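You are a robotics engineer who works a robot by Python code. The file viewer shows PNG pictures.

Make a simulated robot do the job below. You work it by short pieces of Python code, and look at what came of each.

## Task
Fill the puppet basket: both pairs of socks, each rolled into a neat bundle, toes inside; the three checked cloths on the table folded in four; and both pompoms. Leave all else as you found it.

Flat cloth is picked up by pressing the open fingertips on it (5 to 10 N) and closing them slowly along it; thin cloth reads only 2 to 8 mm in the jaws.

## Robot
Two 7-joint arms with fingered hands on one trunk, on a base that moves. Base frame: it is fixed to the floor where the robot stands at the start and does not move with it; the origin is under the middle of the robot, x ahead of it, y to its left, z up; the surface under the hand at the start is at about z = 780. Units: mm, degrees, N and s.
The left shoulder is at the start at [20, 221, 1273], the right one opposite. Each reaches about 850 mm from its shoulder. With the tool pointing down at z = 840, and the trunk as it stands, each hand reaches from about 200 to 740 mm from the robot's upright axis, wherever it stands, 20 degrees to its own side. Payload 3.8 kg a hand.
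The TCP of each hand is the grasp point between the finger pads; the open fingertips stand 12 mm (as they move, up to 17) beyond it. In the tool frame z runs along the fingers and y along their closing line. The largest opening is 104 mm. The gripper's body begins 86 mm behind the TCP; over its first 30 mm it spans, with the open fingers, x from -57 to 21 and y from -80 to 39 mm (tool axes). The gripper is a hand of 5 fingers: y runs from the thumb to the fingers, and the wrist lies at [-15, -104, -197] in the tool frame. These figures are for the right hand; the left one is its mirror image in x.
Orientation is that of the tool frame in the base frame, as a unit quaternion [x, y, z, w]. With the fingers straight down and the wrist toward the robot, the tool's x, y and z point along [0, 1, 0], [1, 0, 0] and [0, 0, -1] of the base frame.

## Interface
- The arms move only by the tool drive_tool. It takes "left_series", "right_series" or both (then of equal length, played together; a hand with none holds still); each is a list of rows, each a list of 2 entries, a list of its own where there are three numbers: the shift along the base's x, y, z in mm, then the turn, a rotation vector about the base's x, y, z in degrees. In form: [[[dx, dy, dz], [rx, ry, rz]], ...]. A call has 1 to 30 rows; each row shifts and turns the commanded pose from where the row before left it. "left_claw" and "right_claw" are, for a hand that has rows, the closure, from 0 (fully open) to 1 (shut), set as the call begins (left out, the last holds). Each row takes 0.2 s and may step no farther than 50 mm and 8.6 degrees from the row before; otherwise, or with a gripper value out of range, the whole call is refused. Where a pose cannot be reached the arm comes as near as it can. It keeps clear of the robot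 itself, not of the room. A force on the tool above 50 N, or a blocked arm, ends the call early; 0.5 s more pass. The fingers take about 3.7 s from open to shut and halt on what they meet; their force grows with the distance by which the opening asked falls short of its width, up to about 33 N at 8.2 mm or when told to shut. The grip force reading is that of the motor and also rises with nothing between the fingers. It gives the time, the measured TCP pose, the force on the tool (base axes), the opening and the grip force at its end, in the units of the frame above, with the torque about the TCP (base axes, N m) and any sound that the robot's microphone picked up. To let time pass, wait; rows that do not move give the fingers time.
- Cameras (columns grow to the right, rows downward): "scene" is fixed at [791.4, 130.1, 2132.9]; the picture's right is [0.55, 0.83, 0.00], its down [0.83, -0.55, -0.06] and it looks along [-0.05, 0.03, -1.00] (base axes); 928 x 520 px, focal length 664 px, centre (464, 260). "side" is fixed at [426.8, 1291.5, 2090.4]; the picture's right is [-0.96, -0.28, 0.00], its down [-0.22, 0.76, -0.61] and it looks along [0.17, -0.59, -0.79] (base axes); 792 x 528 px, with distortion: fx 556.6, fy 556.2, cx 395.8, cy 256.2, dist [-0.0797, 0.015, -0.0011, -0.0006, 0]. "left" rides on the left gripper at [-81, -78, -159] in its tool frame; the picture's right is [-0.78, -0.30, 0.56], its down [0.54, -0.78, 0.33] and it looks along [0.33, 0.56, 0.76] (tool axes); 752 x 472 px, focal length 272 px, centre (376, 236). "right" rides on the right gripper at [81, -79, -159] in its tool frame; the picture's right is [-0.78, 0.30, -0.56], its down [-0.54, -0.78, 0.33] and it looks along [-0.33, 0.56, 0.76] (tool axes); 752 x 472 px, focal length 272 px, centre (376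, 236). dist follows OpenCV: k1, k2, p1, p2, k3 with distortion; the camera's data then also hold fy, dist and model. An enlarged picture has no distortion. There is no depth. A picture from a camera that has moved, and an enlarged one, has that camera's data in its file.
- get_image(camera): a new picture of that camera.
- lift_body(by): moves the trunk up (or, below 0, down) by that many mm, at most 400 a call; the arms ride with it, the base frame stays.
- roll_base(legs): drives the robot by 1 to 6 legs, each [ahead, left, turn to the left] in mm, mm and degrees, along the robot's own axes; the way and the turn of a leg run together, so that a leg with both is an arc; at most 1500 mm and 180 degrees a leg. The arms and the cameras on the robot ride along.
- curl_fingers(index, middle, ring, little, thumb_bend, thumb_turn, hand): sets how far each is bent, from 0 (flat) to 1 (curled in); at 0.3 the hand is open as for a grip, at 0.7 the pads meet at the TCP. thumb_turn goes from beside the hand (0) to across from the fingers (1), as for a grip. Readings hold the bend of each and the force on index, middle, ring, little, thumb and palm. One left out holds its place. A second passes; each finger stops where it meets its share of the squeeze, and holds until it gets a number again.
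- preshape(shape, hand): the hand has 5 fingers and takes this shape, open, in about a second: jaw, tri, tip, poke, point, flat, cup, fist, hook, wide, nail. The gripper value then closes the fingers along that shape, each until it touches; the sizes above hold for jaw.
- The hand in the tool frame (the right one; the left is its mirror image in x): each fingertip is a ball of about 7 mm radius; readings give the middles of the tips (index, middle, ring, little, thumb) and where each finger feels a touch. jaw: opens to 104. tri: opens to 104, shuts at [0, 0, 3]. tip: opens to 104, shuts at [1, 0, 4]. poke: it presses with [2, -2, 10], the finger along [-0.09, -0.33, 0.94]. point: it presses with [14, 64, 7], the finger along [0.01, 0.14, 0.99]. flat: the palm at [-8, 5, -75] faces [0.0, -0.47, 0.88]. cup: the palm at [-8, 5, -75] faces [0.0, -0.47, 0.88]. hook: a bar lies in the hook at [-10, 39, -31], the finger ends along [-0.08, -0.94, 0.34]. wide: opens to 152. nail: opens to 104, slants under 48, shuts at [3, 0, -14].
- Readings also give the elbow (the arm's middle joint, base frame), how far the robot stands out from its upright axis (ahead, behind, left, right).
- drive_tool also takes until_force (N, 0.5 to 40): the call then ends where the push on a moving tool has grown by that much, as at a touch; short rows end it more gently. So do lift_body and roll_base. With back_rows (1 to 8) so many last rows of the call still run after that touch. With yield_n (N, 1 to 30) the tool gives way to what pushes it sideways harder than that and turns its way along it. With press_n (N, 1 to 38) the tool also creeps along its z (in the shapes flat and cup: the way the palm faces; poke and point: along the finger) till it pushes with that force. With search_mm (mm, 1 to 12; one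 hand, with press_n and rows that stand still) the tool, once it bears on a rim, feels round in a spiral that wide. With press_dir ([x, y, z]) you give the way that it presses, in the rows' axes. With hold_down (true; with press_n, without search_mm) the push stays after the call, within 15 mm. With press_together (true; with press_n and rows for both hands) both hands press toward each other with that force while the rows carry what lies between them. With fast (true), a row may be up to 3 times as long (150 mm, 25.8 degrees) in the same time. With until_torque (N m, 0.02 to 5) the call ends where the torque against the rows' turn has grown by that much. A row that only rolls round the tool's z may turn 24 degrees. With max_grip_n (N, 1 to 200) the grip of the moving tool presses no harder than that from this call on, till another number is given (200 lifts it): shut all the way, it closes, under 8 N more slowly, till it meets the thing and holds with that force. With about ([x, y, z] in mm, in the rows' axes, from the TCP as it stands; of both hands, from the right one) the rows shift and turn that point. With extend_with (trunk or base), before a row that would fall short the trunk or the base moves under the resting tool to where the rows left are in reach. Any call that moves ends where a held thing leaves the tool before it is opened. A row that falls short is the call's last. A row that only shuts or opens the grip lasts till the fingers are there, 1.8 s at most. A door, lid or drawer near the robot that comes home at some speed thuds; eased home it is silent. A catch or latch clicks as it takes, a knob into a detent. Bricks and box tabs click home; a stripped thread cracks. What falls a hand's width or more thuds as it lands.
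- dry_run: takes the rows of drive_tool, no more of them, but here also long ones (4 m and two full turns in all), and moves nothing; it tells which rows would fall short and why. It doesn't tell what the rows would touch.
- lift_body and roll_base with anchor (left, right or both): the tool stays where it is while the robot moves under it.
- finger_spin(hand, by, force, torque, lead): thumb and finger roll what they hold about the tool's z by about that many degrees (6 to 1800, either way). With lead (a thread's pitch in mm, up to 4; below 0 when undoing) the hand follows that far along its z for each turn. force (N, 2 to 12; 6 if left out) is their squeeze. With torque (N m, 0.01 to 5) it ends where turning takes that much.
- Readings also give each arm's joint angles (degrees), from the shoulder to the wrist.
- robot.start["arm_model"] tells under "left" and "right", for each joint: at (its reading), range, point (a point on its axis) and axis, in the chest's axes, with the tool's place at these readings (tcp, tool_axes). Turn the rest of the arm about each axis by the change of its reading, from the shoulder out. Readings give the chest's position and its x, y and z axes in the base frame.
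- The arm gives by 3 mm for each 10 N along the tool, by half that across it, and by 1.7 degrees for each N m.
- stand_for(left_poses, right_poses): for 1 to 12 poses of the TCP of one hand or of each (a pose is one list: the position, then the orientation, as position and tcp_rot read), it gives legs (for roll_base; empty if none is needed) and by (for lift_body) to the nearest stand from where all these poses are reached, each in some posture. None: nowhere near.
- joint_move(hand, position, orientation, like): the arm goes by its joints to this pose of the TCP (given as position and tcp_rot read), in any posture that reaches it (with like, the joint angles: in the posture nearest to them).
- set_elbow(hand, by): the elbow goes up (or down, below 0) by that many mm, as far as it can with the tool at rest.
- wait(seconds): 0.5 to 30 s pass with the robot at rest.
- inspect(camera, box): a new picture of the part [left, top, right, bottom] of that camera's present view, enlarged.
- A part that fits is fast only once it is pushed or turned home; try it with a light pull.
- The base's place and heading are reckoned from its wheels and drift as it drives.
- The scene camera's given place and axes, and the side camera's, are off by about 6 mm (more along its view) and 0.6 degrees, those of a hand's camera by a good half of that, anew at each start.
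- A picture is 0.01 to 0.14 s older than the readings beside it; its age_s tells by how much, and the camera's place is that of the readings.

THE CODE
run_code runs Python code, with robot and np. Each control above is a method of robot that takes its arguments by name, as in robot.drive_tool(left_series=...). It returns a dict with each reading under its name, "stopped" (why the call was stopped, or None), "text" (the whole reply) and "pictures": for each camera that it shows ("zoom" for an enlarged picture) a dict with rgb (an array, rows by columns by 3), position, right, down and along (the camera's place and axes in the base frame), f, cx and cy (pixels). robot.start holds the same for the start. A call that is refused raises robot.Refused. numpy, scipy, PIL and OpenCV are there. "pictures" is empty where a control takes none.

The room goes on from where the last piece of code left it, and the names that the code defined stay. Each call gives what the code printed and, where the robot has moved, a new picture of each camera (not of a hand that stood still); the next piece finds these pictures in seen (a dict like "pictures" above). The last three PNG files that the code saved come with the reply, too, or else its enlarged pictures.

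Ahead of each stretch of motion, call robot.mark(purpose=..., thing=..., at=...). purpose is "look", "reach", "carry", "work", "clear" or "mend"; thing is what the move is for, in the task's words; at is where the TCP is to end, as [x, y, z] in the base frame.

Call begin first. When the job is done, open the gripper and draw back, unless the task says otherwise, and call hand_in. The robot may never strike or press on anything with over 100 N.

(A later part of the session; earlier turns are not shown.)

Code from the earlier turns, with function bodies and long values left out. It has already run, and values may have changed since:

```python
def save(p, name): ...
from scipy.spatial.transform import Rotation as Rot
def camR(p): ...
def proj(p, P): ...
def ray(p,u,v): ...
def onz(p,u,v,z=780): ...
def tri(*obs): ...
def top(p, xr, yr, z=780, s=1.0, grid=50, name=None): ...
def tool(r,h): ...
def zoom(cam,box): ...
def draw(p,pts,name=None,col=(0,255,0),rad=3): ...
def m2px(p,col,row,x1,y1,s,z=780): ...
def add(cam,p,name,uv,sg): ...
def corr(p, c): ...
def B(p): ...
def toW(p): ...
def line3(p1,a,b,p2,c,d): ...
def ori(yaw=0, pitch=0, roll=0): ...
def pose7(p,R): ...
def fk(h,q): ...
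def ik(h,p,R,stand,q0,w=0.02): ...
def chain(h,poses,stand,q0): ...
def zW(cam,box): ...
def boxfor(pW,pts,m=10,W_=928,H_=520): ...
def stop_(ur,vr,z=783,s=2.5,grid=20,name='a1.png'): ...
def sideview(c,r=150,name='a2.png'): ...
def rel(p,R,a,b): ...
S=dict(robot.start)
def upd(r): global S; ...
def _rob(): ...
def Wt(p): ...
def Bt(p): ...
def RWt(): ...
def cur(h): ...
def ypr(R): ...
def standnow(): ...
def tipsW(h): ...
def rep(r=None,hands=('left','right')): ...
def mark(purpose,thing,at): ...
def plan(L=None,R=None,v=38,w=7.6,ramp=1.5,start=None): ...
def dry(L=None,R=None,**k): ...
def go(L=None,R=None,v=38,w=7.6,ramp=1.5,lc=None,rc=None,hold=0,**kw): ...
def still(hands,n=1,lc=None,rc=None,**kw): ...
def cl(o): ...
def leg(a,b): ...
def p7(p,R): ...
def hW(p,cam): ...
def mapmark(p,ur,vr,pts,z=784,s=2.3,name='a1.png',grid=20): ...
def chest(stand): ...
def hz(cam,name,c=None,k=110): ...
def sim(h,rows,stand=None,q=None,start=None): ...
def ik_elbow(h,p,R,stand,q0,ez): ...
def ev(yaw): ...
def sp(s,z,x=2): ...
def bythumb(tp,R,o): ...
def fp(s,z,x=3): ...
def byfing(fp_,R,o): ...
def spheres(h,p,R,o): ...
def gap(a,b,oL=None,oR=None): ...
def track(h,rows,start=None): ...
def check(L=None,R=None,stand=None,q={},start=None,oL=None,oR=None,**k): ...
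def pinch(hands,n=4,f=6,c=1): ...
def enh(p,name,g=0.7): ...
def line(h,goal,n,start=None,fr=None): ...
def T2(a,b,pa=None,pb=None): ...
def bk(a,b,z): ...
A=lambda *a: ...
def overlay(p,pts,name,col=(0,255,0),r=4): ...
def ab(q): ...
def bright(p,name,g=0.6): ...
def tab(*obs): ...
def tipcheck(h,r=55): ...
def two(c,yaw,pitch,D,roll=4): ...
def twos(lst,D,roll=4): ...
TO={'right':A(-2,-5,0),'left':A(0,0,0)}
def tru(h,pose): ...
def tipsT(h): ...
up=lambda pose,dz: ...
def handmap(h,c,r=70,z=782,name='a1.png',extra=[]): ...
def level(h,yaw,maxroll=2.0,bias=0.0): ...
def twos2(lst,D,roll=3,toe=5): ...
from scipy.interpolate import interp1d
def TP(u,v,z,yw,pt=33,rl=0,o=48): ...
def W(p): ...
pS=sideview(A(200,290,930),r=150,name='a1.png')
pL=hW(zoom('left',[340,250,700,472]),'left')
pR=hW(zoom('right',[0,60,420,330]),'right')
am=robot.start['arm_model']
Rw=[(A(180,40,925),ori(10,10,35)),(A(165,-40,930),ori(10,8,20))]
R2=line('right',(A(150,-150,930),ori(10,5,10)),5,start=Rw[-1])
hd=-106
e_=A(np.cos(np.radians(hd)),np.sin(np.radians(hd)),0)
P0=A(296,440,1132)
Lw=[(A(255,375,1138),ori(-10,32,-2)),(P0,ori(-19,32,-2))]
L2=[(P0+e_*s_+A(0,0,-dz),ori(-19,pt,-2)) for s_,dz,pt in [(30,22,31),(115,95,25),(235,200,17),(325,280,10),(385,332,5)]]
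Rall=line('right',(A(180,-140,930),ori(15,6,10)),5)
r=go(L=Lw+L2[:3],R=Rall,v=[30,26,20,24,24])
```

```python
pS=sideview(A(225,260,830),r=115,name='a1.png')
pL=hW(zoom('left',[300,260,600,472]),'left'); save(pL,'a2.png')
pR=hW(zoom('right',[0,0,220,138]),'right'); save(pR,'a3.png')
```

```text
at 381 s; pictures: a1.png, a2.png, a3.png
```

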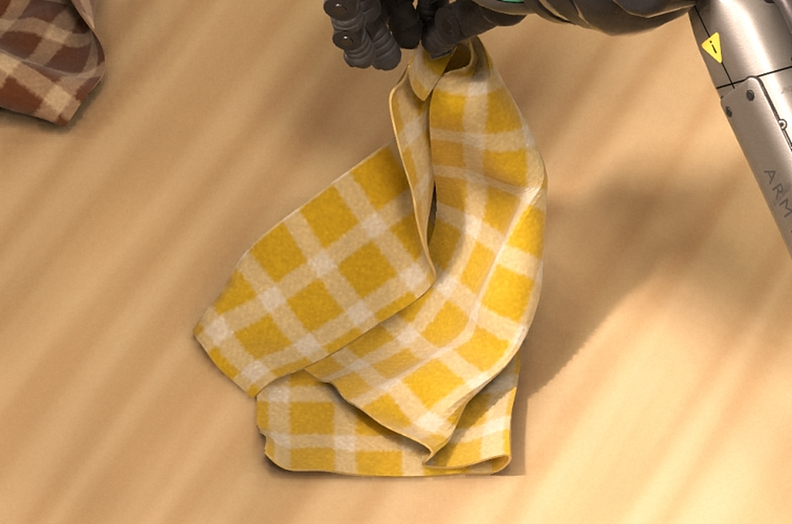

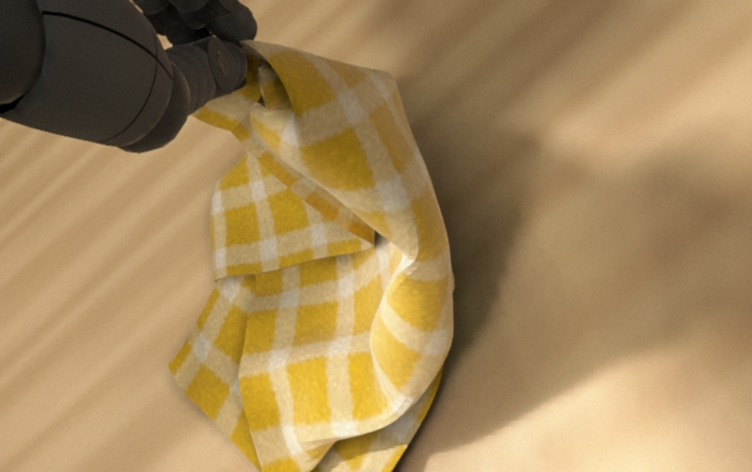

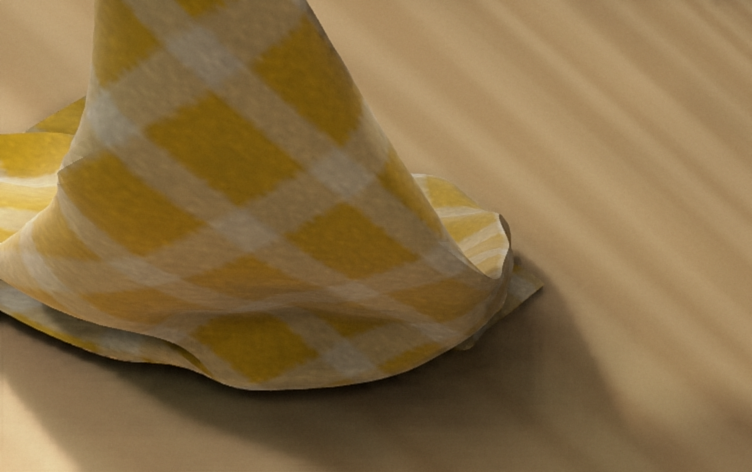

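```python
for yl,cv in ((25,230),(35,230),(35,280)):
    Lw=[(A(235,235,1020),ori(-10,22,-2)),(A(240,cv,1130),ori(10,30,-2)),(A(245,cv,1195),ori(yl,35,-2))]
    hd=yl-3
    Rh=ori(hd-90,0,95)
    z_=Rh.apply([0,0,1])
    tgt=A(245,cv,1195)+Rot.from_euler('z',yl-3,degrees=True).apply([-22,15,-225])
    Rw=[(A(150,-60,925),ori(-10,4,35)),(A(130,40,915),ori(-40,2,65)),(tgt-z_*150+A(0,0,-40),Rh)]
    print('--',yl,cv,tgt.round(),z_.round(2)); print(check(L=Lw,R=Rw,oR=36))
    print(check(L=Lw+[Lw[-1]]*2,R=Rw+[(tgt+A(0,0,-45),Rh),(tgt,Rh)],oR=36))
```

```text
-- 25 230 [219. 236. 970.] [0.92 0.37 0.09]
left 17 rows err 0.0 0.0 elbow v min 360.0 z min 951.0 wrist v min 166.0 z min 1094.0 cam z min 1068.0   
   q min [  23.   -2.  -39.  111.  -33. -108.   20.] max [ 55.  17. -27. 123.  11. -68.  40.] end [  55.   -2.  -39.  111.  -33. -108.   40.]
right 17 rows err 10.4 9.3 elbow v min -342.0 z min 922.0 wrist v min -216.0 z min 919.0 cam z min 984.0   
   q min [-16.  11. -66. 110. -90. -75.  20.] max [ 52.  88. -45. 133.  79. -22. 170.] end [ -6.  11. -60. 110. -90. -75. 170.]
hand gap 185
True
left 24 rows err 0.0 0.0 elbow v min 361.0 z min 951.0 wrist v min 166.0 z min 1094.0 cam z min 1068.0   
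   q min [  23.   -2.  -39.  111.  -33. -108.   20.] max [ 55.  17. -27. 123.  11. -68.  40.] end [  55.   -2.  -39.  111.  -33. -108.   40.]
right 24 rows err 10.2 9.1 elbow v min -342.0 z min 919.0 wrist v min -216.0 z min 919.0 cam z min 984.0   
   q min [-16. -10. -66.  88. -90. -75.  19.] max [ 52.  88. -44. 133.  79. -22. 170.] end [  8.  -9. -46.  91. -90. -61. 170.]
hand gap 185
True
-- 35 230 [218. 231. 970.] [0.84 0.53 0.09]
left 16 rows err 0.0 0.0 elbow v min 339.0 z min 951.0 wrist v min 134.0 z min 1094.0 cam z min 1069.0   
   q min [  23.   -6.  -41.  103.  -42. -113.   20.] max [ 58.  17. -27. 123.  11. -68.  44.] end [  58.   -6.  -40.  103.  -42. -113.   44.]
right 16 rows err 9.9 9.4 elbow v min -342.0 z min 938.0 wrist v min -216.0 z min 919.0 cam z min 984.0   
   q min [-26.  11. -66. 114. -90. -57.  20.] max [ 52.  88. -30. 133.  79. -22. 170.] end [-20.  12. -43. 119. -90. -48. 170.]
hand gap 184
True
left 22 rows err 0.0 0.0 elbow v min 339.0 z min 951.0 wrist v min 134.0 z min 1094.0 cam z min 1068.0   
   q min [  23.   -6.  -40.  103.  -42. -113.   20.] max [ 58.  17. -27. 123.  11. -68.  44.] end [  58.   -6.  -40.  103.  -42. -113.   44.]
right 22 rows err 9.8 9.3 elbow v min -342.0 z min 921.0 wrist v min -216.0 z min 921.0 cam z min 984.0   
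   q min [-24.  -8. -66.  93. -90. -57.  20.] max [ 52.  88. -36. 133.  79. -22. 170.] end [  2.  -7. -40.  97. -90. -44. 170.]
hand gap 184
True
-- 35 280 [218. 281. 970.] [0.84 0.53 0.09]
left 16 rows err 0.0 0.0 elbow v min 379.0 z min 951.0 wrist v min 184.0 z min 1094.0 cam z min 1069.0   
   q min [  23.    1.  -37.  110.  -37. -113.   20.] max [ 56.  17. -26. 125.  11. -68.  42.] end [  56.    1.  -37.  110.  -37. -113.   42.]
right 16 rows err 9.2 8.8 elbow v min -342.0 z min 925.0 wrist v min -216.0 z min 917.0 cam z min 984.0   
   q min [-21.  10. -66. 112. -90. -59.  20.] max [ 52.  88. -37. 133.  79. -22. 170.] end [-11.  10. -53. 112. -90. -57. 170.]
hand gap 207
True
left 22 rows err 0.0 0.0 elbow v min 379.0 z min 951.0 wrist v min 184.0 z min 1094.0 cam z min 1068.0   
   q min [  23.    1.  -37.  110.  -37. -113.   20.] max [ 56.  17. -26. 125.  11. -68.  42.] end [  56.    1.  -37.  110.  -37. -113.   42.]
right 22 rows err 9.1 8.8 elbow v min -342.0 z min 920.0 wrist v min -216.0 z min 920.0 cam z min 984.0   
   q min [-16. -12. -66.  86. -90. -61.  20.] max [ 52.  88. -44. 133.  79. -22. 170.] end [  7. -11. -45.  89. -90. -50. 170.]
hand gap 192
True
at 381 s; pictures: none, as the robot has not moved
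```

```python
Lw=[(A(235,215,1020),ori(-8,24,-2)),(A(242,205,1130),ori(12,34,-2)),(A(250,200,1190),ori(30,42,-2))]
print(check(L=Lw))
mark('mend','yellow checked cloth',Lw[-1][0])
r=go(L=Lw,v=26,w=6)
rep(r,['left'])
pS=sideview(A(245,200,1020),r=200,name='a1.png')
ps=stop_((100,400),(50,350),z=980,s=2.6,name='a3.png')
pR=hW(robot.get_image(camera='right')['pictures']['right'],'right'); save(pR,'a2.png')
```

```text
left 10 rows err 0.0 0.0 elbow v min 332.0 z min 950.0 wrist v min 114.0 z min 1098.0 cam z min 1072.0   
   q min [  23.   -7.  -44.  104.  -47. -105.   21.] max [ 53.  16. -29. 122.  10. -69.  45.] end [  53.   -7.  -44.  104.  -47. -105.   45.]
hand gap 197
True
  > left joints allow a turn about the tool's z of: [260.0, -30.0]
  > stops so far: 1
left [ 250.2  200.  1189.8] ypr [29.8 41.9 -1.7] open 0.0 grip 33.1 F [-1.4 -1.6 -1.3] ff [0.1, 0.0, 0.1, 0.0, 0.1, 0.0] elbow [ -13.  367. 1069.] q [  62.   -0.  -51.  103.  -34. -111.   53.]
t 384.4 stand [-3.0210e+02  1.7000e+02 -2.0000e-01  1.2132e+03]
at 385 s; pictures: scene, left, side, a1.png, a3.png, a2.png
```

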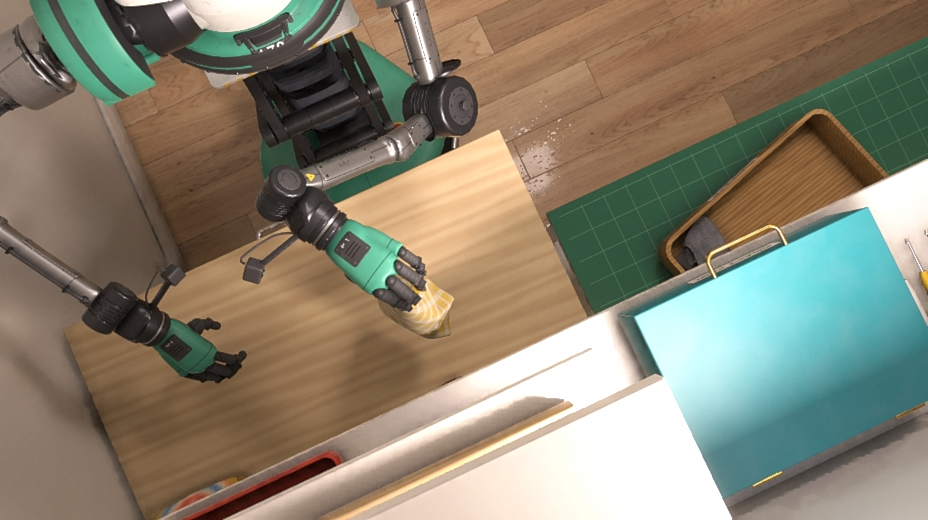

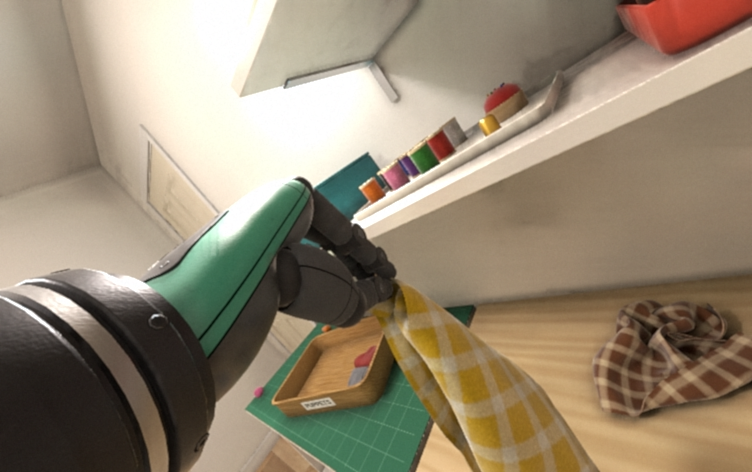

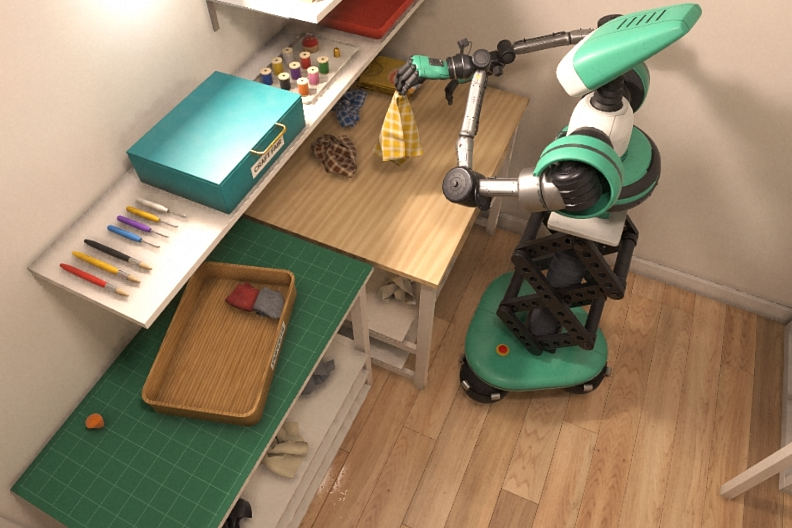

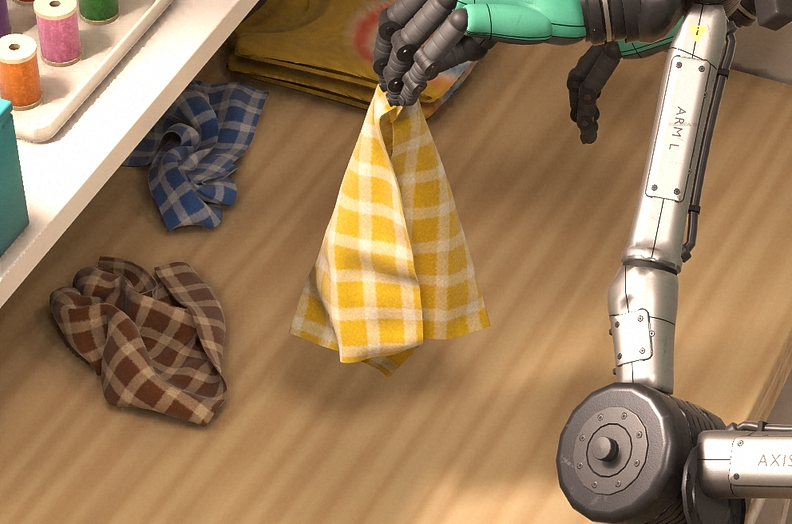

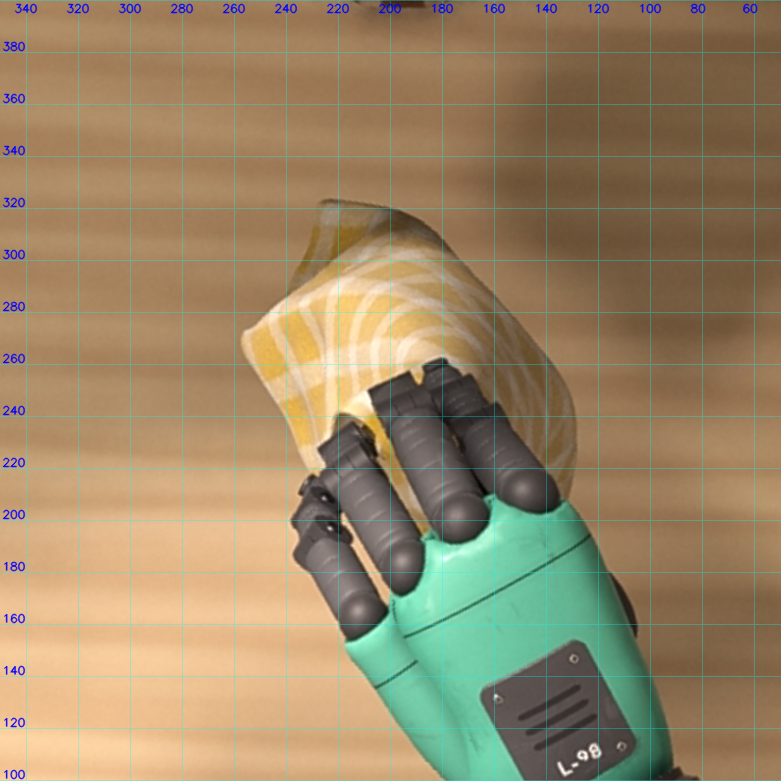

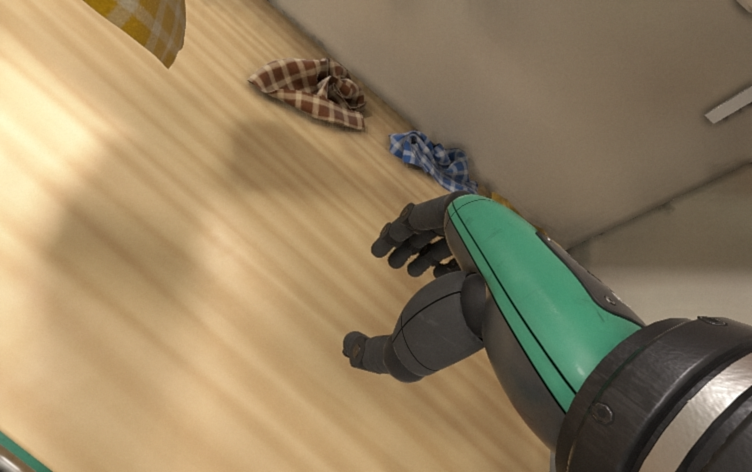

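```python
def onlen(p,x,y,c,Ln):
    o_,d_=ray(p,x,y); b_=np.dot(d_,o_-c); disc=b_*b_-(np.dot(o_-c,o_-c)-Ln*Ln)
    return [ (o_+d_*(-b_+s_*np.sqrt(max(disc,0)))).round() for s_ in (-1,1)]
g=cur('left')[0]
for nm,xy,Ls in (('C4',(422,340),(230,240,250)),('farfold',(342,362),(240,250)),('nearfold',(489,326),(245,255,265)),('far2',(290,333),(265,275))):
    print(nm,[onlen(pS,*xy,g,L_)[1] for L_ in Ls])
print('C3',tri((pS,388,377),(pR,168,69)))
print('farfold',tri((pS,342,362),(ps,*proj(ps,A(268,256,980)))), tri((pS,290,333),(ps,*proj(ps,A(322,225,980)))))
pS2=sideview(A(235,200,990),r=110,name='a1.png')
pL=hW(zoom('left',[340,260,680,472]),'left'); save(pL,'a2.png')
```

```text
C4 [array([220., 206., 962.]), array([225., 195., 951.]), array([229., 185., 941.])]
farfold [array([269., 248., 955.]), array([275., 236., 944.])]
nearfold [array([181., 165., 957.]), array([185., 155., 948.]), array([188., 145., 938.])]
far2 [array([329., 217., 937.]), array([334., 208., 928.])]
C3 (array([266.6, 159.9, 863.5]), [2.9, 2.9])
farfold (array([266.8, 255.3, 962.3]), [1.1, 1.1]) (array([324.4, 224. , 944.8]), [1.0, 1.0])
at 387 s; pictures: a1.png, a2.png
```

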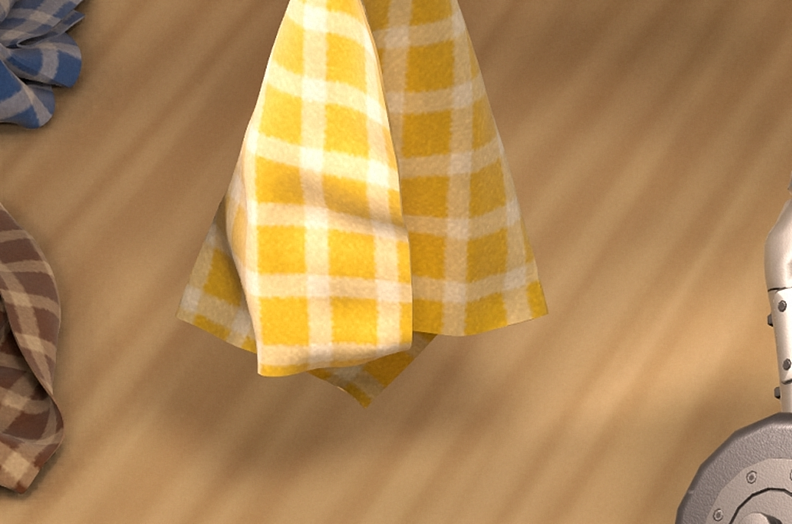

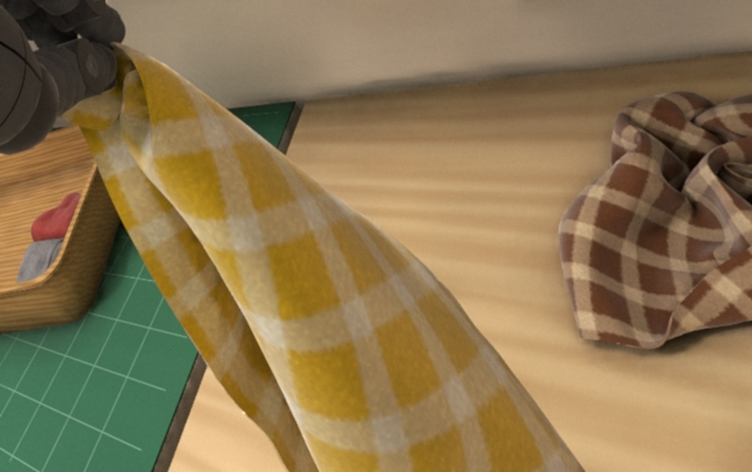

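```python
RB=Rot.from_matrix(np.array([[0,0,1],[0,-1,0],[1,0,0]],float).T)
def RH(hd,upa,pro): return Rot.from_euler('z',hd,degrees=True)*Rot.from_euler('y',-upa,degrees=True)*Rot.from_euler('x',-pro,degrees=True)*RB
print(RH(0,0,20).as_matrix().T.round(2))
```

```text
[[ 0.    0.34  0.94]
 [ 0.   -0.94  0.34]
 [ 1.    0.   -0.  ]]
at 387 s; pictures: none, as the robot has not moved
```

```python
def segd(P,a,b):
    t_=np.clip(((P-a)@(b-a))/((b-a)@(b-a)),0,1); return np.linalg.norm(P-(a+t_[:,None]*(b-a)),axis=1)
def armgap(poseR,ptsL,o=30):
    Pp,rr=spheres('right',*poseR,o); E,Wr,Sh=ptsL[3],ptsL[5],ptsL[1]
    return min((segd(Pp,E,Wr)-rr-40).min(),(segd(Pp,Sh,E)-rr-50).min(),(np.linalg.norm(Pp-E,axis=1)-rr-62).min())
st=standnow()
for dz in (0,50):
    pL_,RL_=cur('left'); qL,_,_,ptsL=ik('left',pL_+A(0,0,dz),RL_,st,S['left_joint angles'])
    for hd,upa,pro in ((25,0,20),(25,15,20),(25,15,35),(35,15,25),(35,25,30),(15,10,25),(40,20,15)):
        Rh=RH(hd,upa,pro); T=A(241,238,986+dz); zh=A(np.cos(np.radians(hd)),np.sin(np.radians(hd)),0)
        pre=T-zh*110+A(0,0,-45)
        Rw=[(A(140,-50,935+dz/2),ori(-10,25,25)),(pre-zh*20,Rh),(pre,Rh),(T+A(0,0,-45),Rh),(T,Rh)]
        rows=plan(None,Rw)['right']; o_=sim('right',rows)
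        print(dz,(hd,upa,pro),'err',o_[:,7].max().round(1),o_[:,8].max().round(1),'q7max',o_[:,6].max().round(),'q2min',o_[:,1].min().round(),'wz',o_[:,14].min().round(),'ez',o_[:,11].min().round(),'gap',[round(armgap(w_,ptsL)) for w_ in Rw[1:]],o_[-1,:7].round())
```

```text
0 (25, 0, 20) err 1.1 1.0 q7max 170.0 q2min -0.0 wz 891.0 ez 930.0 gap [99, 88, 59, 39] [ 21.   0. -55.  86. -88. -65. 163.]
0 (25, 15, 20) err 15.7 13.9 q7max 170.0 q2min 1.0 wz 877.0 ez 931.0 gap [125, 114, 85, 57] [ 25.   1. -60.  83. -90. -71. 170.]
0 (25, 15, 35) err 13.4 10.6 q7max 170.0 q2min 4.0 wz 836.0 ez 953.0 gap [133, 123, 100, 67] [ 36.   5. -73.  75. -90. -82. 170.]
0 (35, 15, 25) err 16.1 15.2 q7max 170.0 q2min 7.0 wz 883.0 ez 934.0 gap [167, 155, 111, 84] [ 24.   7. -59.  88. -90. -62. 170.]
0 (35, 25, 30) err 26.0 22.8 q7max 170.0 q2min 8.0 wz 859.0 ez 947.0 gap [182, 171, 134, 102] [ 31.   8. -68.  84. -90. -73. 170.]
0 (15, 10, 25) err 9.5 7.3 q7max 170.0 q2min -4.0 wz 856.0 ez 936.0 gap [80, 71, 64, 33] [ 31.  -4. -65.  71. -90. -84. 170.]
0 (40, 20, 15) err 20.7 20.3 q7max 170.0 q2min 1.0 wz 918.0 ez 918.0 gap [195, 182, 129, 106] [ 12.   1. -44.  95. -90. -42. 170.]
50 (25, 0, 20) err 0.0 0.0 q7max 167.0 q2min 9.0 wz 941.0 ez 961.0 gap [83, 69, 32, 16] [ 43.  10. -75.  94. -63. -84. 160.]
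50 (25, 15, 20) err 9.9 8.9 q7max 170.0 q2min 1.0 wz 909.0 ez 935.0 gap [106, 93, 57, 30] [ 27.   1. -60.  86. -90. -71. 170.]
50 (25, 15, 35) err 6.9 5.6 q7max 170.0 q2min 5.0 wz 870.0 ez 959.0 gap [113, 101, 72, 38] [ 38.   6. -72.  79. -90. -81. 170.]
50 (35, 15, 25) err 10.8 10.3 q7max 170.0 q2min 7.0 wz 915.0 ez 937.0 gap [147, 133, 83, 58] [ 26.   7. -58.  92. -90. -61. 170.]
50 (35, 25, 30) err 20.1 18.0 q7max 170.0 q2min 8.0 wz 893.0 ez 952.0 gap [160, 148, 105, 74] [ 33.   9. -67.  88. -90. -71. 170.]
50 (15, 10, 25) err 2.6 2.1 q7max 170.0 q2min -4.0 wz 900.0 ez 950.0 gap [62, 50, 35, 5] [ 32.  -3. -64.  78. -89. -83. 166.]
50 (40, 20, 15) err 15.9 15.4 q7max 170.0 q2min 1.0 wz 947.0 ez 919.0 gap [170, 161, 102, 81] [ 14.   1. -44.  98. -90. -43. 170.]
at 387 s; pictures: none, as the robot has not moved
```

```python
Rh=RH(25,0,26); T=A(241,238,986); zh=A(np.cos(np.radians(25)),np.sin(np.radians(25)),0)
pre=T-zh*125+A(0,0,-42)
Rw=[(A(135,-50,935),ori(-8,28,22)),(A(105,110,942),RH(35,-15,35)),(pre,Rh)]
print(check(R=Rw,oR=30)); dry(R=Rw+[(T+A(0,0,-42),Rh),(T,Rh)])
```

```text
right 15 rows err 0.0 0.0 elbow v min -344.0 z min 950.0 wrist v min -214.0 z min 885.0 cam z min 982.0   
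   q min [ 26.  22. -85. 102. -81. -90.  22.] max [ 51.  92. -63. 138.  75. -23. 166.] end [ 26.  22. -83. 102. -81. -90. 166.]
hand gap 178
True
dry 19 rows: every row is in reach
right fingertips at the last pose, as now bent (base frame): [[771.0, 80.0, 1006.0], [773.0, 73.0, 991.0], [771.0, 65.0, 976.0], [762.0, 53.0, 963.0], [752.0, 138.0, 970.0]]
at 387 s; pictures: scene, side
```

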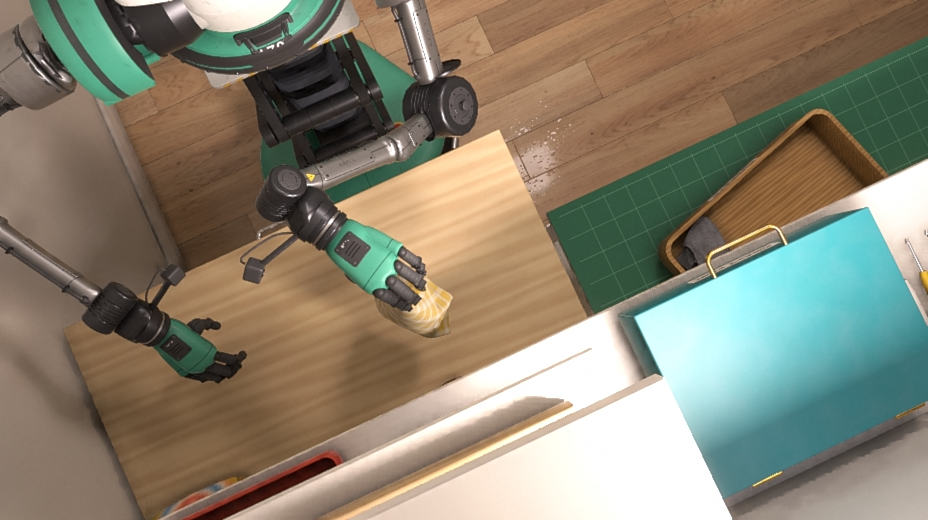

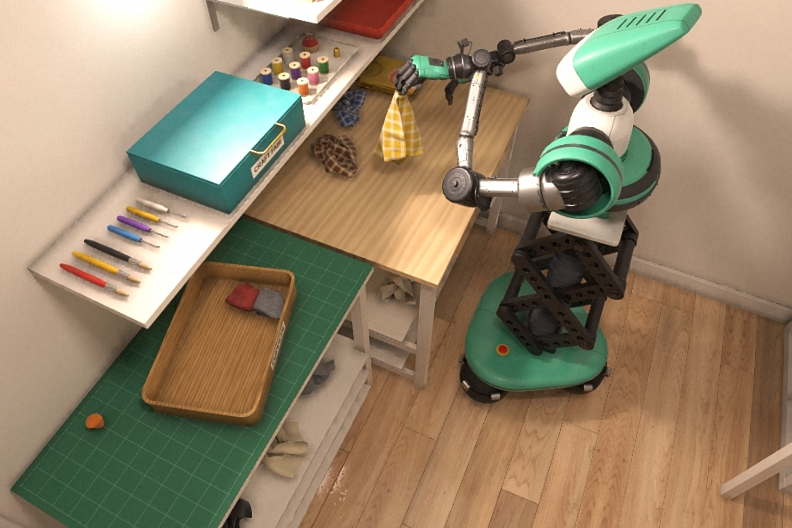

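```python
mark('reach','yellow checked cloth',pre)
r=go(R=Rw,v=32,rc=cl(32))
rep(r,['right']); print(tipsT('right').round(1))
pS=sideview(A(225,200,980),r=130,name='a1.png')
pR=hW(zoom('right',[130,60,530,380]),'right'); save(pR,'a2.png')
```

```text
> right joints allow a turn about the tool's z of: [30.0, -160.0]
  > stops so far: 1
right [127.4 184.6 943.9] ypr [-64.8  26.   90.1] open 30.4 grip 0.0 F [-0.2 -0.  -0.2] ff [0.1, 0.1, 0.0, 0.0, 0.0, 0.0] elbow [-155. -135.  954.] q [ 28.  22. -84. 102. -80. -91. 166.]
t 390.7 stand [-3.0210e+02  1.7000e+02 -2.0000e-01  1.2135e+03]
[[137.1 174.  955.7]
 [141.  166.9 940.4]
 [140.4 157.8 925.9]
 [132.9 144.6 912.9]
 [119.3 209.2 929.5]]
at 391 s; pictures: scene, right, side, a1.png, a2.png
```

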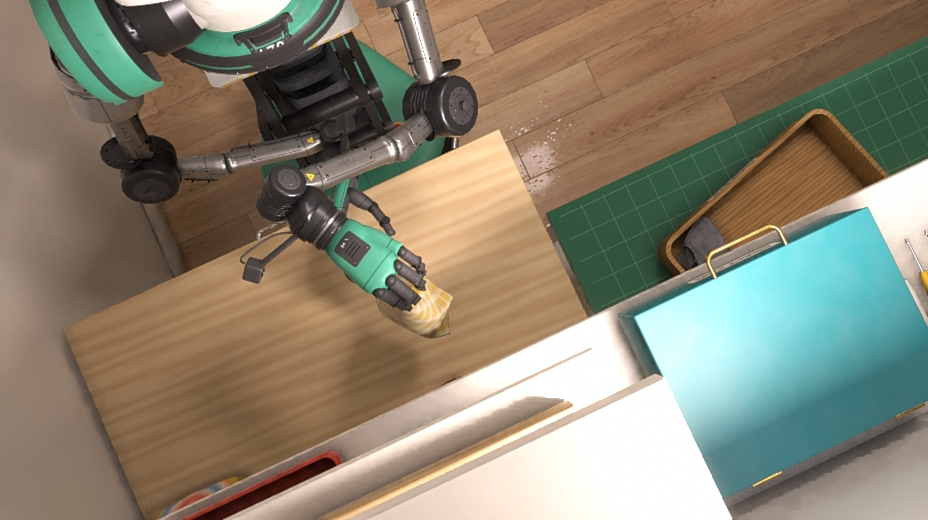

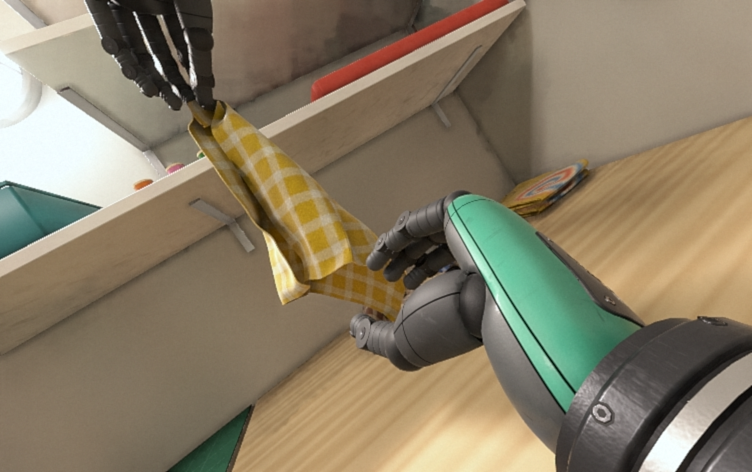

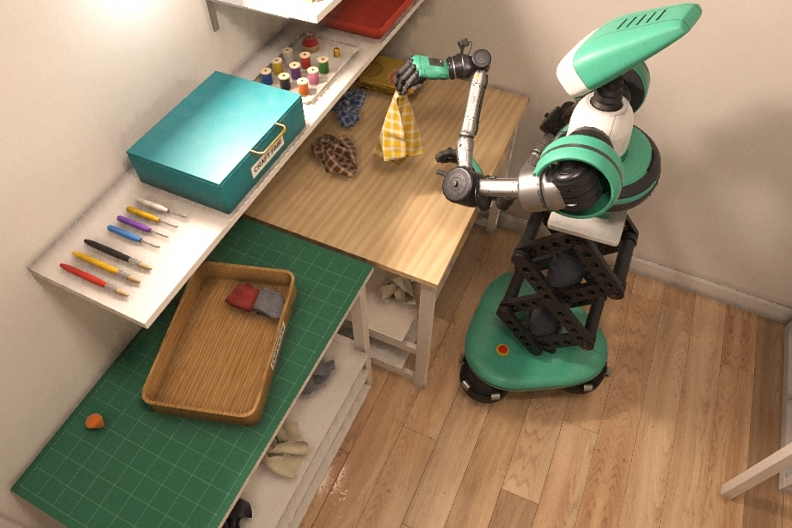

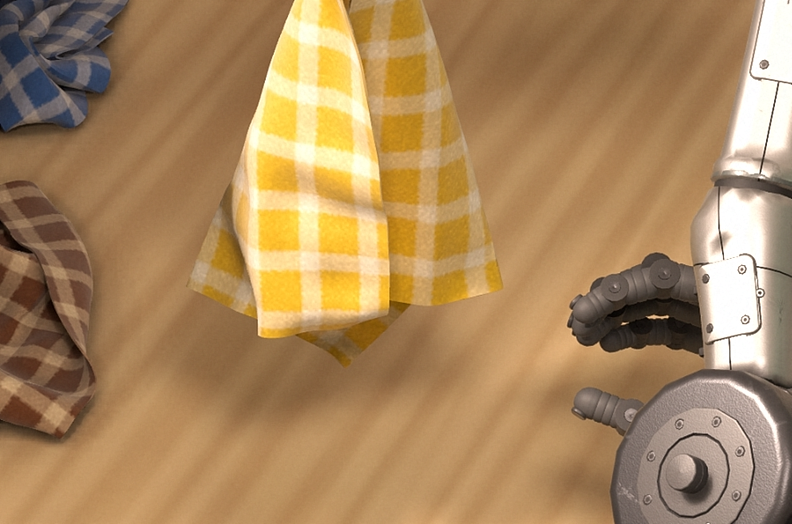

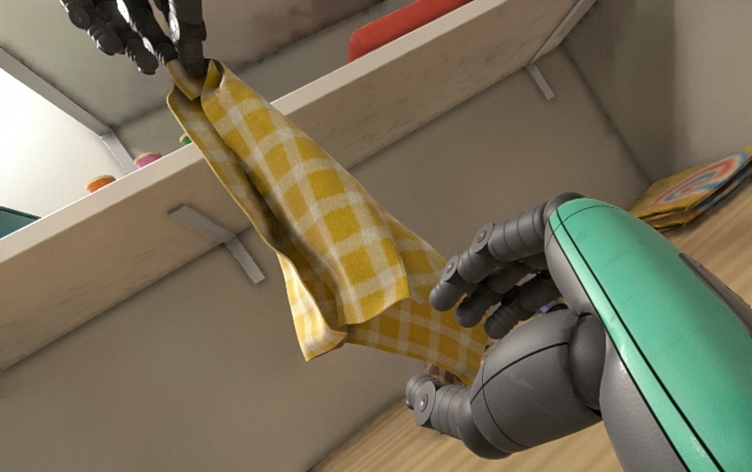

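```python
pR2=hW(zoom('right',[245,215,405,315]),'right'); save(pR2,'a2.png')
print('C4',tri((pS,389,315),(pR,346,333)))
print('fold4',tri((pS,260,337),(pR,307,361)))
print('nearfold',tri((pS,502,289),(pR,409,296)))
print('mid',tri((pS,432,305),(pR,352,324)))
print('index',tri((pS,582,310),(pR,443,297)),tipsT('right')[0].round(1),'thumb',tri((pS,587,402),(pR,420,388)),tipsT('right')[4].round(1))
overlay(pR,tipsT('right'),'a1.png')
```

```text
C4 (array([220.1, 221.4, 964.4]), [1.6, 1.6])
fold4 (array([272.6, 258.7, 960.6]), [1.9, 1.9])
nearfold (array([177.5, 179. , 963.3]), [1.1, 1.1])
mid (array([201.1, 213.5, 969.3]), [3.3, 3.3])
index (array([138.1, 170.2, 956.6]), [1.5, 1.5]) [137.1 174.  955.7] thumb (array([119.3, 205.6, 932.7]), [1.2, 1.2]) [119.3 209.2 929.5]
at 391 s; pictures: a2.png, a1.png
```

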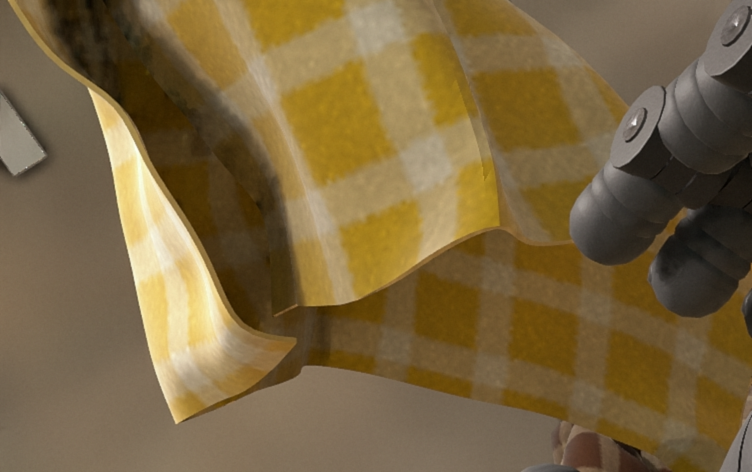

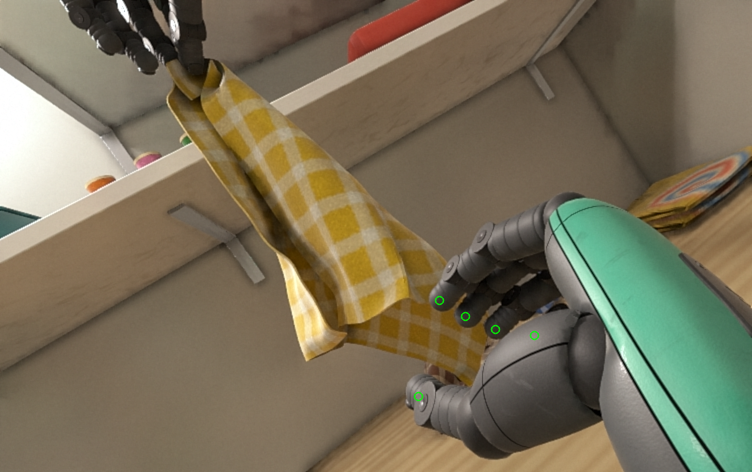

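```python
def poly(P,n=300):
    P=np.array(P,float); return interp1d(np.arange(len(P)),P,axis=0)(np.linspace(0,len(P)-1,n))
def match(pa,pts,pb,curve):
    C_=poly(curve); out=[]
    for x_,y_ in pts:
        rs=[tri((pa,x_,y_),(pb,a_,b_)) for a_,b_ in C_]; k_=int(np.argmin([z_[1][0] for z_ in rs])); out.append(rs[k_][0]); print((x_,y_),C_[k_].round(),rs[k_])
    return np.array(out)
print('C4 edge'); E4=match(pR2,[(297,340),(240,322),(215,275),(180,210),(148,160),(120,108),(60,65)],pS,[(389,318),(389,270),(388,230),(383,195),(378,150),(368,100),(358,50)])
print('C2 bottom'); E2=match(pS,[(500,290),(465,298),(432,305),(400,302),(390,300)],pR2,[(500,227),(450,243),(400,275),(350,303),(310,306),(275,316)])
print('C4 bottom'); E5=match(pS,[(389,315),(350,326),(320,331),(290,335),(260,337)],pR2,[(297,340),(280,360),(250,385),(215,405),(178,422)])
```

```text
C4 edge
(297, 340) [389. 318.] (array([219.3, 223.1, 964.1]), [1.6, 1.6])
(240, 322) [389. 318.] (array([215.9, 230.8, 973.2]), [0.5, 0.5])
(215, 275) [389. 302.] (array([216.4, 229.9, 983.6]), [0.1, 0.1])
(180, 210) [389. 276.] (array([217.4, 228.2, 998.5]), [0.1, 0.1])
(148, 160) [389. 255.] (array([ 218. ,  227.7, 1010.6]), [0.1, 0.1])
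(120, 108) [388. 233.] (array([ 219.2,  226.3, 1022.7]), [0.0, 0.0])
(60, 65) [386. 217.] (array([ 218.4,  230.9, 1036.3]), [0.0, 0.0])
C2 bottom
(500, 290) [500. 227.] (array([178.3, 180.2, 962.5]), [1.7, 1.7])
(465, 298) [443. 247.] (array([192. , 191. , 963.2]), [0.0, 0.0])
(432, 305) [391. 280.] (array([205. , 202.1, 962.9]), [0.0, 0.0])
(400, 302) [372. 291.] (array([220.5, 206.1, 962.3]), [0.0, 0.0])
(390, 300) [370. 292.] (array([225.7, 206.4, 961.9]), [0.0, 0.0])
C4 bottom
(389, 315) [297. 340.] (array([219.7, 222.7, 964.6]), [2.3, 2.3])
(350, 326) [281. 359.] (array([236.7, 230.2, 960.3]), [0.0, 0.0])
(320, 331) [256. 380.] (array([249.4, 238. , 958.7]), [0.0, 0.0])
(290, 335) [229. 397.] (array([261.9, 246.3, 958.2]), [0.0, 0.0])
(260, 337) [206. 409.] (array([274.7, 253.6, 958.1]), [0.0, 0.0])
at 391 s; pictures: none, as the robot has not moved
```

```python
def byindex(P,R,o=31): return (np.array(P,float)-A(0.5,-3.7,2)-R.apply(A(6,o/2+8,3.5)+TO['right']),R)
Rw=[byindex(A(172,199,990),RH(25,0,24)),byindex(A(207,214,998),RH(25,0,21))]
fin=byindex(A(245,232,998),RH(25,0,20))
print(check(R=Rw+[fin],oR=31), armgap(fin,ik('left',*cur('left'),standnow(),S['left_joint angles'])[3]))
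mark('reach','yellow checked cloth',fin[0])
r=go(R=Rw,v=[24,14])
rep(r,['right']); print(tipsT('right').round(1))
pS=sideview(A(225,215,990),r=110,name='a1.png')
pR=hW(zoom('right',[250,170,490,350]),'right'); save(pR,'a2.png')
```

```text
right 6 rows err 0.0 0.0 elbow v min -131.0 z min 953.0 wrist v min 186.0 z min 893.0 cam z min 990.0   
   q min [ 29.   6. -84.  85. -79. -91. 163.] max [ 38.  21. -75. 102. -69. -82. 167.] end [ 38.   6. -75.  85. -69. -82. 167.]
hand gap 160
True 29.1843075281178
  > right joints allow a turn about the tool's z of: [60.0, -160.0]
  > stops so far: 1
right [197.1 231.3 985.3] ypr [-64.9  20.9  89.8] open 30.4 grip 0.0 F [ 0.2 -0.1 -0.3] ff [0.1, 0.1, 0.0, 0.0, 0.0, 0.1] elbow [-119.  -82.  960.] q [ 34.  12. -77.  94. -71. -86. 164.]
t 392.8 stand [-3.0210e+02  1.7000e+02 -2.0000e-01  1.2134e+03]
[[207.2 219.8 995.8]
 [210.4 213.9 979.9]
 [209.2 206.  964.8]
 [201.  193.8 951.1]
 [188.5 256.9 973.2]]
at 393 s; pictures: scene, right, side, a1.png, a2.png
```

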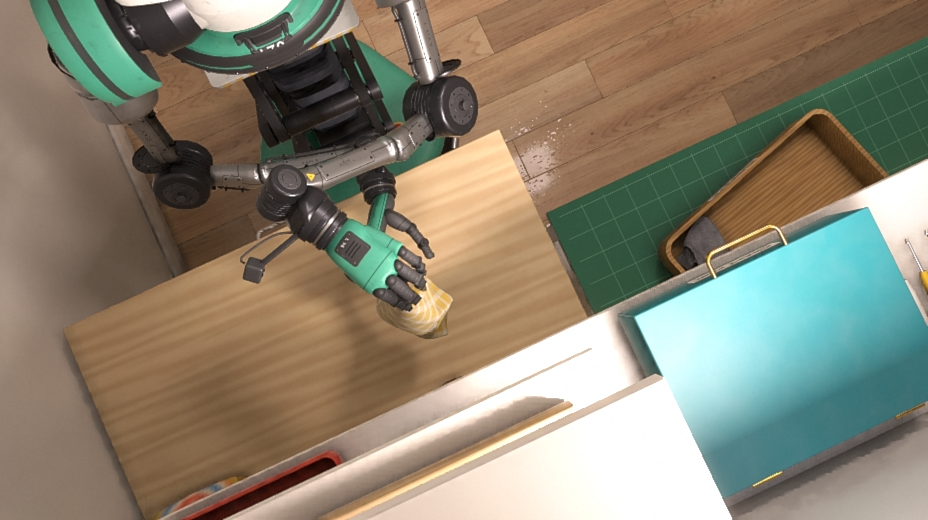

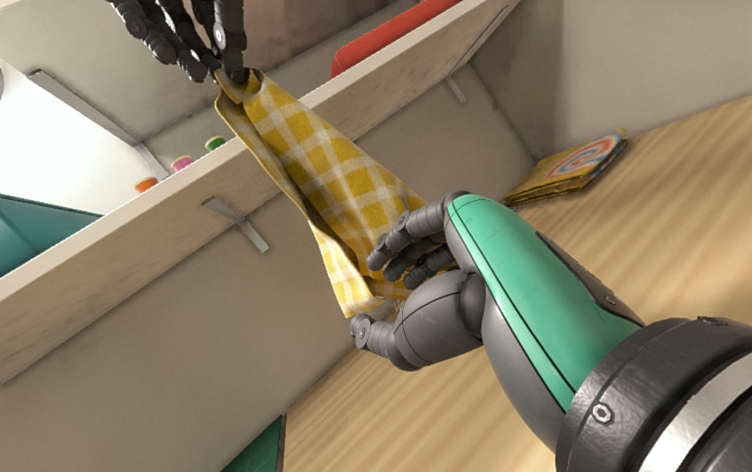

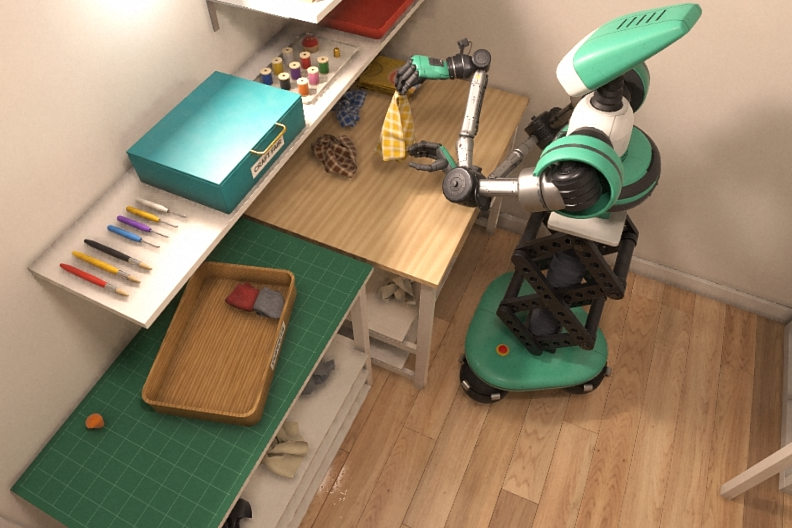

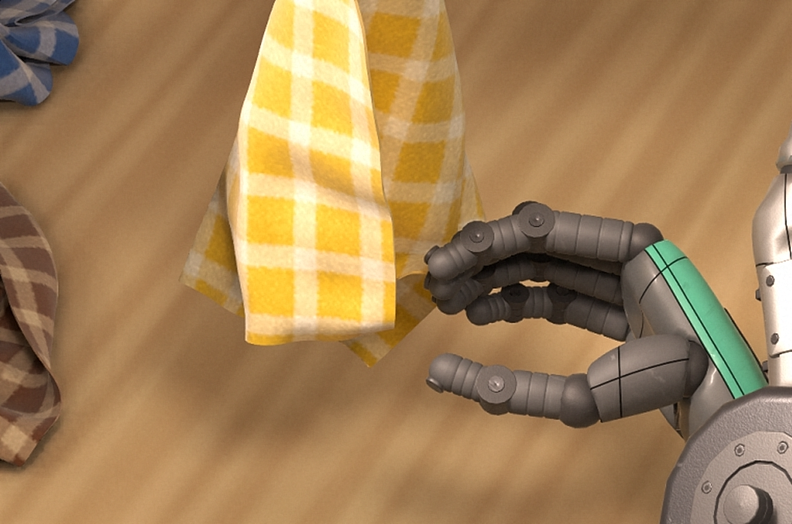

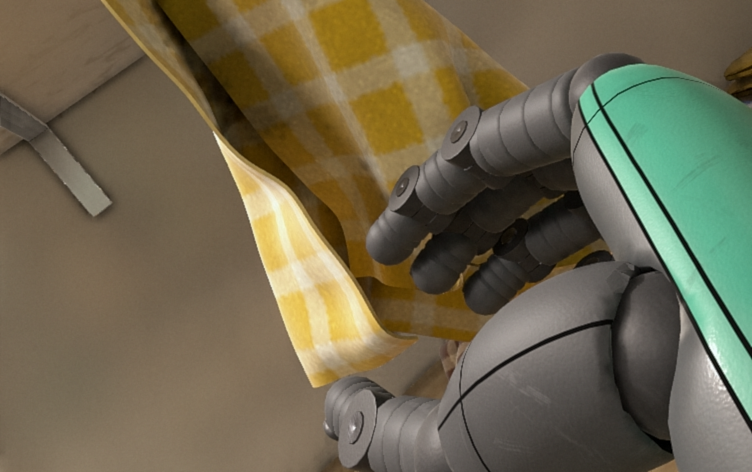

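```python
def tl(h,P): p_,R_=cur(h); return R_.inv().apply(np.array(P,float)-p_).round(1)
E4=match(pR,[(417,339),(385,328),(355,280),(322,232),(285,185)],pS,[(396,332),(396,280),(393,225),(384,200),(379,150),(370,100)])
E5=match(pS,[(396,328),(350,338),(310,342),(280,344),(247,344)],pR,[(417,339),(395,358),(360,373),(330,384),(314,387)])
ix=tri((pS,443,262),(pR,388,243)); th=tri((pS,445,372),(pR,345,398)); print(ix,th)
print('edge',tl('right',E4)); print('bottom',tl('right',E5)); print('index',tl('right',ix[0]),'thumb',tl('right',th[0]))
```

```text
(417, 339) [396. 332.] (array([220.4, 226.4, 964.9]), [0.4, 0.4])
(385, 328) [396. 326.] (array([218. , 232.2, 974.5]), [0.0, 0.0])
(355, 280) [396. 293.] (array([219.2, 230.2, 990.8]), [0.1, 0.1])
(322, 232) [395. 259.] (array([ 220.6,  228.7, 1007.7]), [0.1, 0.1])
(285, 185) [393. 224.] (array([ 222.2,  228.2, 1025.2]), [0.0, 0.0])
(396, 328) [417. 339.] (array([220.8, 225.8, 965.4]), [1.2, 1.2])
(350, 338) [401. 353.] (array([239.6, 230.8, 958.5]), [0.0, 0.0])
(310, 342) [382. 364.] (array([255.6, 236.7, 955. ]), [0.0, 0.0])
(280, 344) [367. 370.] (array([267.6, 241.2, 953.1]), [0.0, 0.0])
(247, 344) [358. 374.] (array([281.8, 243.9, 949.9]), [0.0, 0.0])
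(array([205. , 216.3, 997.8]), [3.0, 3.0]) (array([186.6, 253.5, 977.7]), [0.6, 0.6])
edge [[-24.1   6.1  19.1]
 [-12.9   3.7  19.4]
 [  1.5  11.7  19.5]
 [ 16.6  19.5  20.1]
 [ 32.6  26.8  21.3]]
bottom [[-23.9   7.   19.2]
 [-31.5   7.7  38.4]
 [-35.2   7.8  55.4]
 [-37.3   8.1  68.2]
 [-41.5  10.3  82.2]]
index [ 5.6 20.3  0.8] thumb [  1.7 -25.6  -0.1]
at 393 s; pictures: none, as the robot has not moved
```

```python
p_,R_=cur('right')
Rw=[(p_+R_.apply([-7,4,10]),R_),(p_+R_.apply([-8,4,46]),R_)]
mark('reach','yellow checked cloth',Rw[-1][0])
r=go(R=Rw,v=13)
rep(r,['right'])
pS=sideview(A(235,225,990),r=110,name='a1.png')
pR=hW(zoom('right',[250,170,490,350]),'right'); save(pR,'a2.png')
```

```text
> right joints allow a turn about the tool's z of: [60.0, -160.0]
  > stops so far: 1
right [240.7 244.5 978.7] ypr [-64.9  20.9  89.8] open 30.4 grip 0.1 F [ 0.1  0.3 -0.5] ff [0.0, 0.0, 0.1, 0.0, 0.1, 0.1] elbow [-104.  -57.  968.] q [ 37.   7. -75.  84. -69. -81. 168.]
t 394.7 stand [-3.0210e+02  1.7000e+02 -2.0000e-01  1.2134e+03]
at 395 s; pictures: scene, right, side, a1.png, a2.png
```

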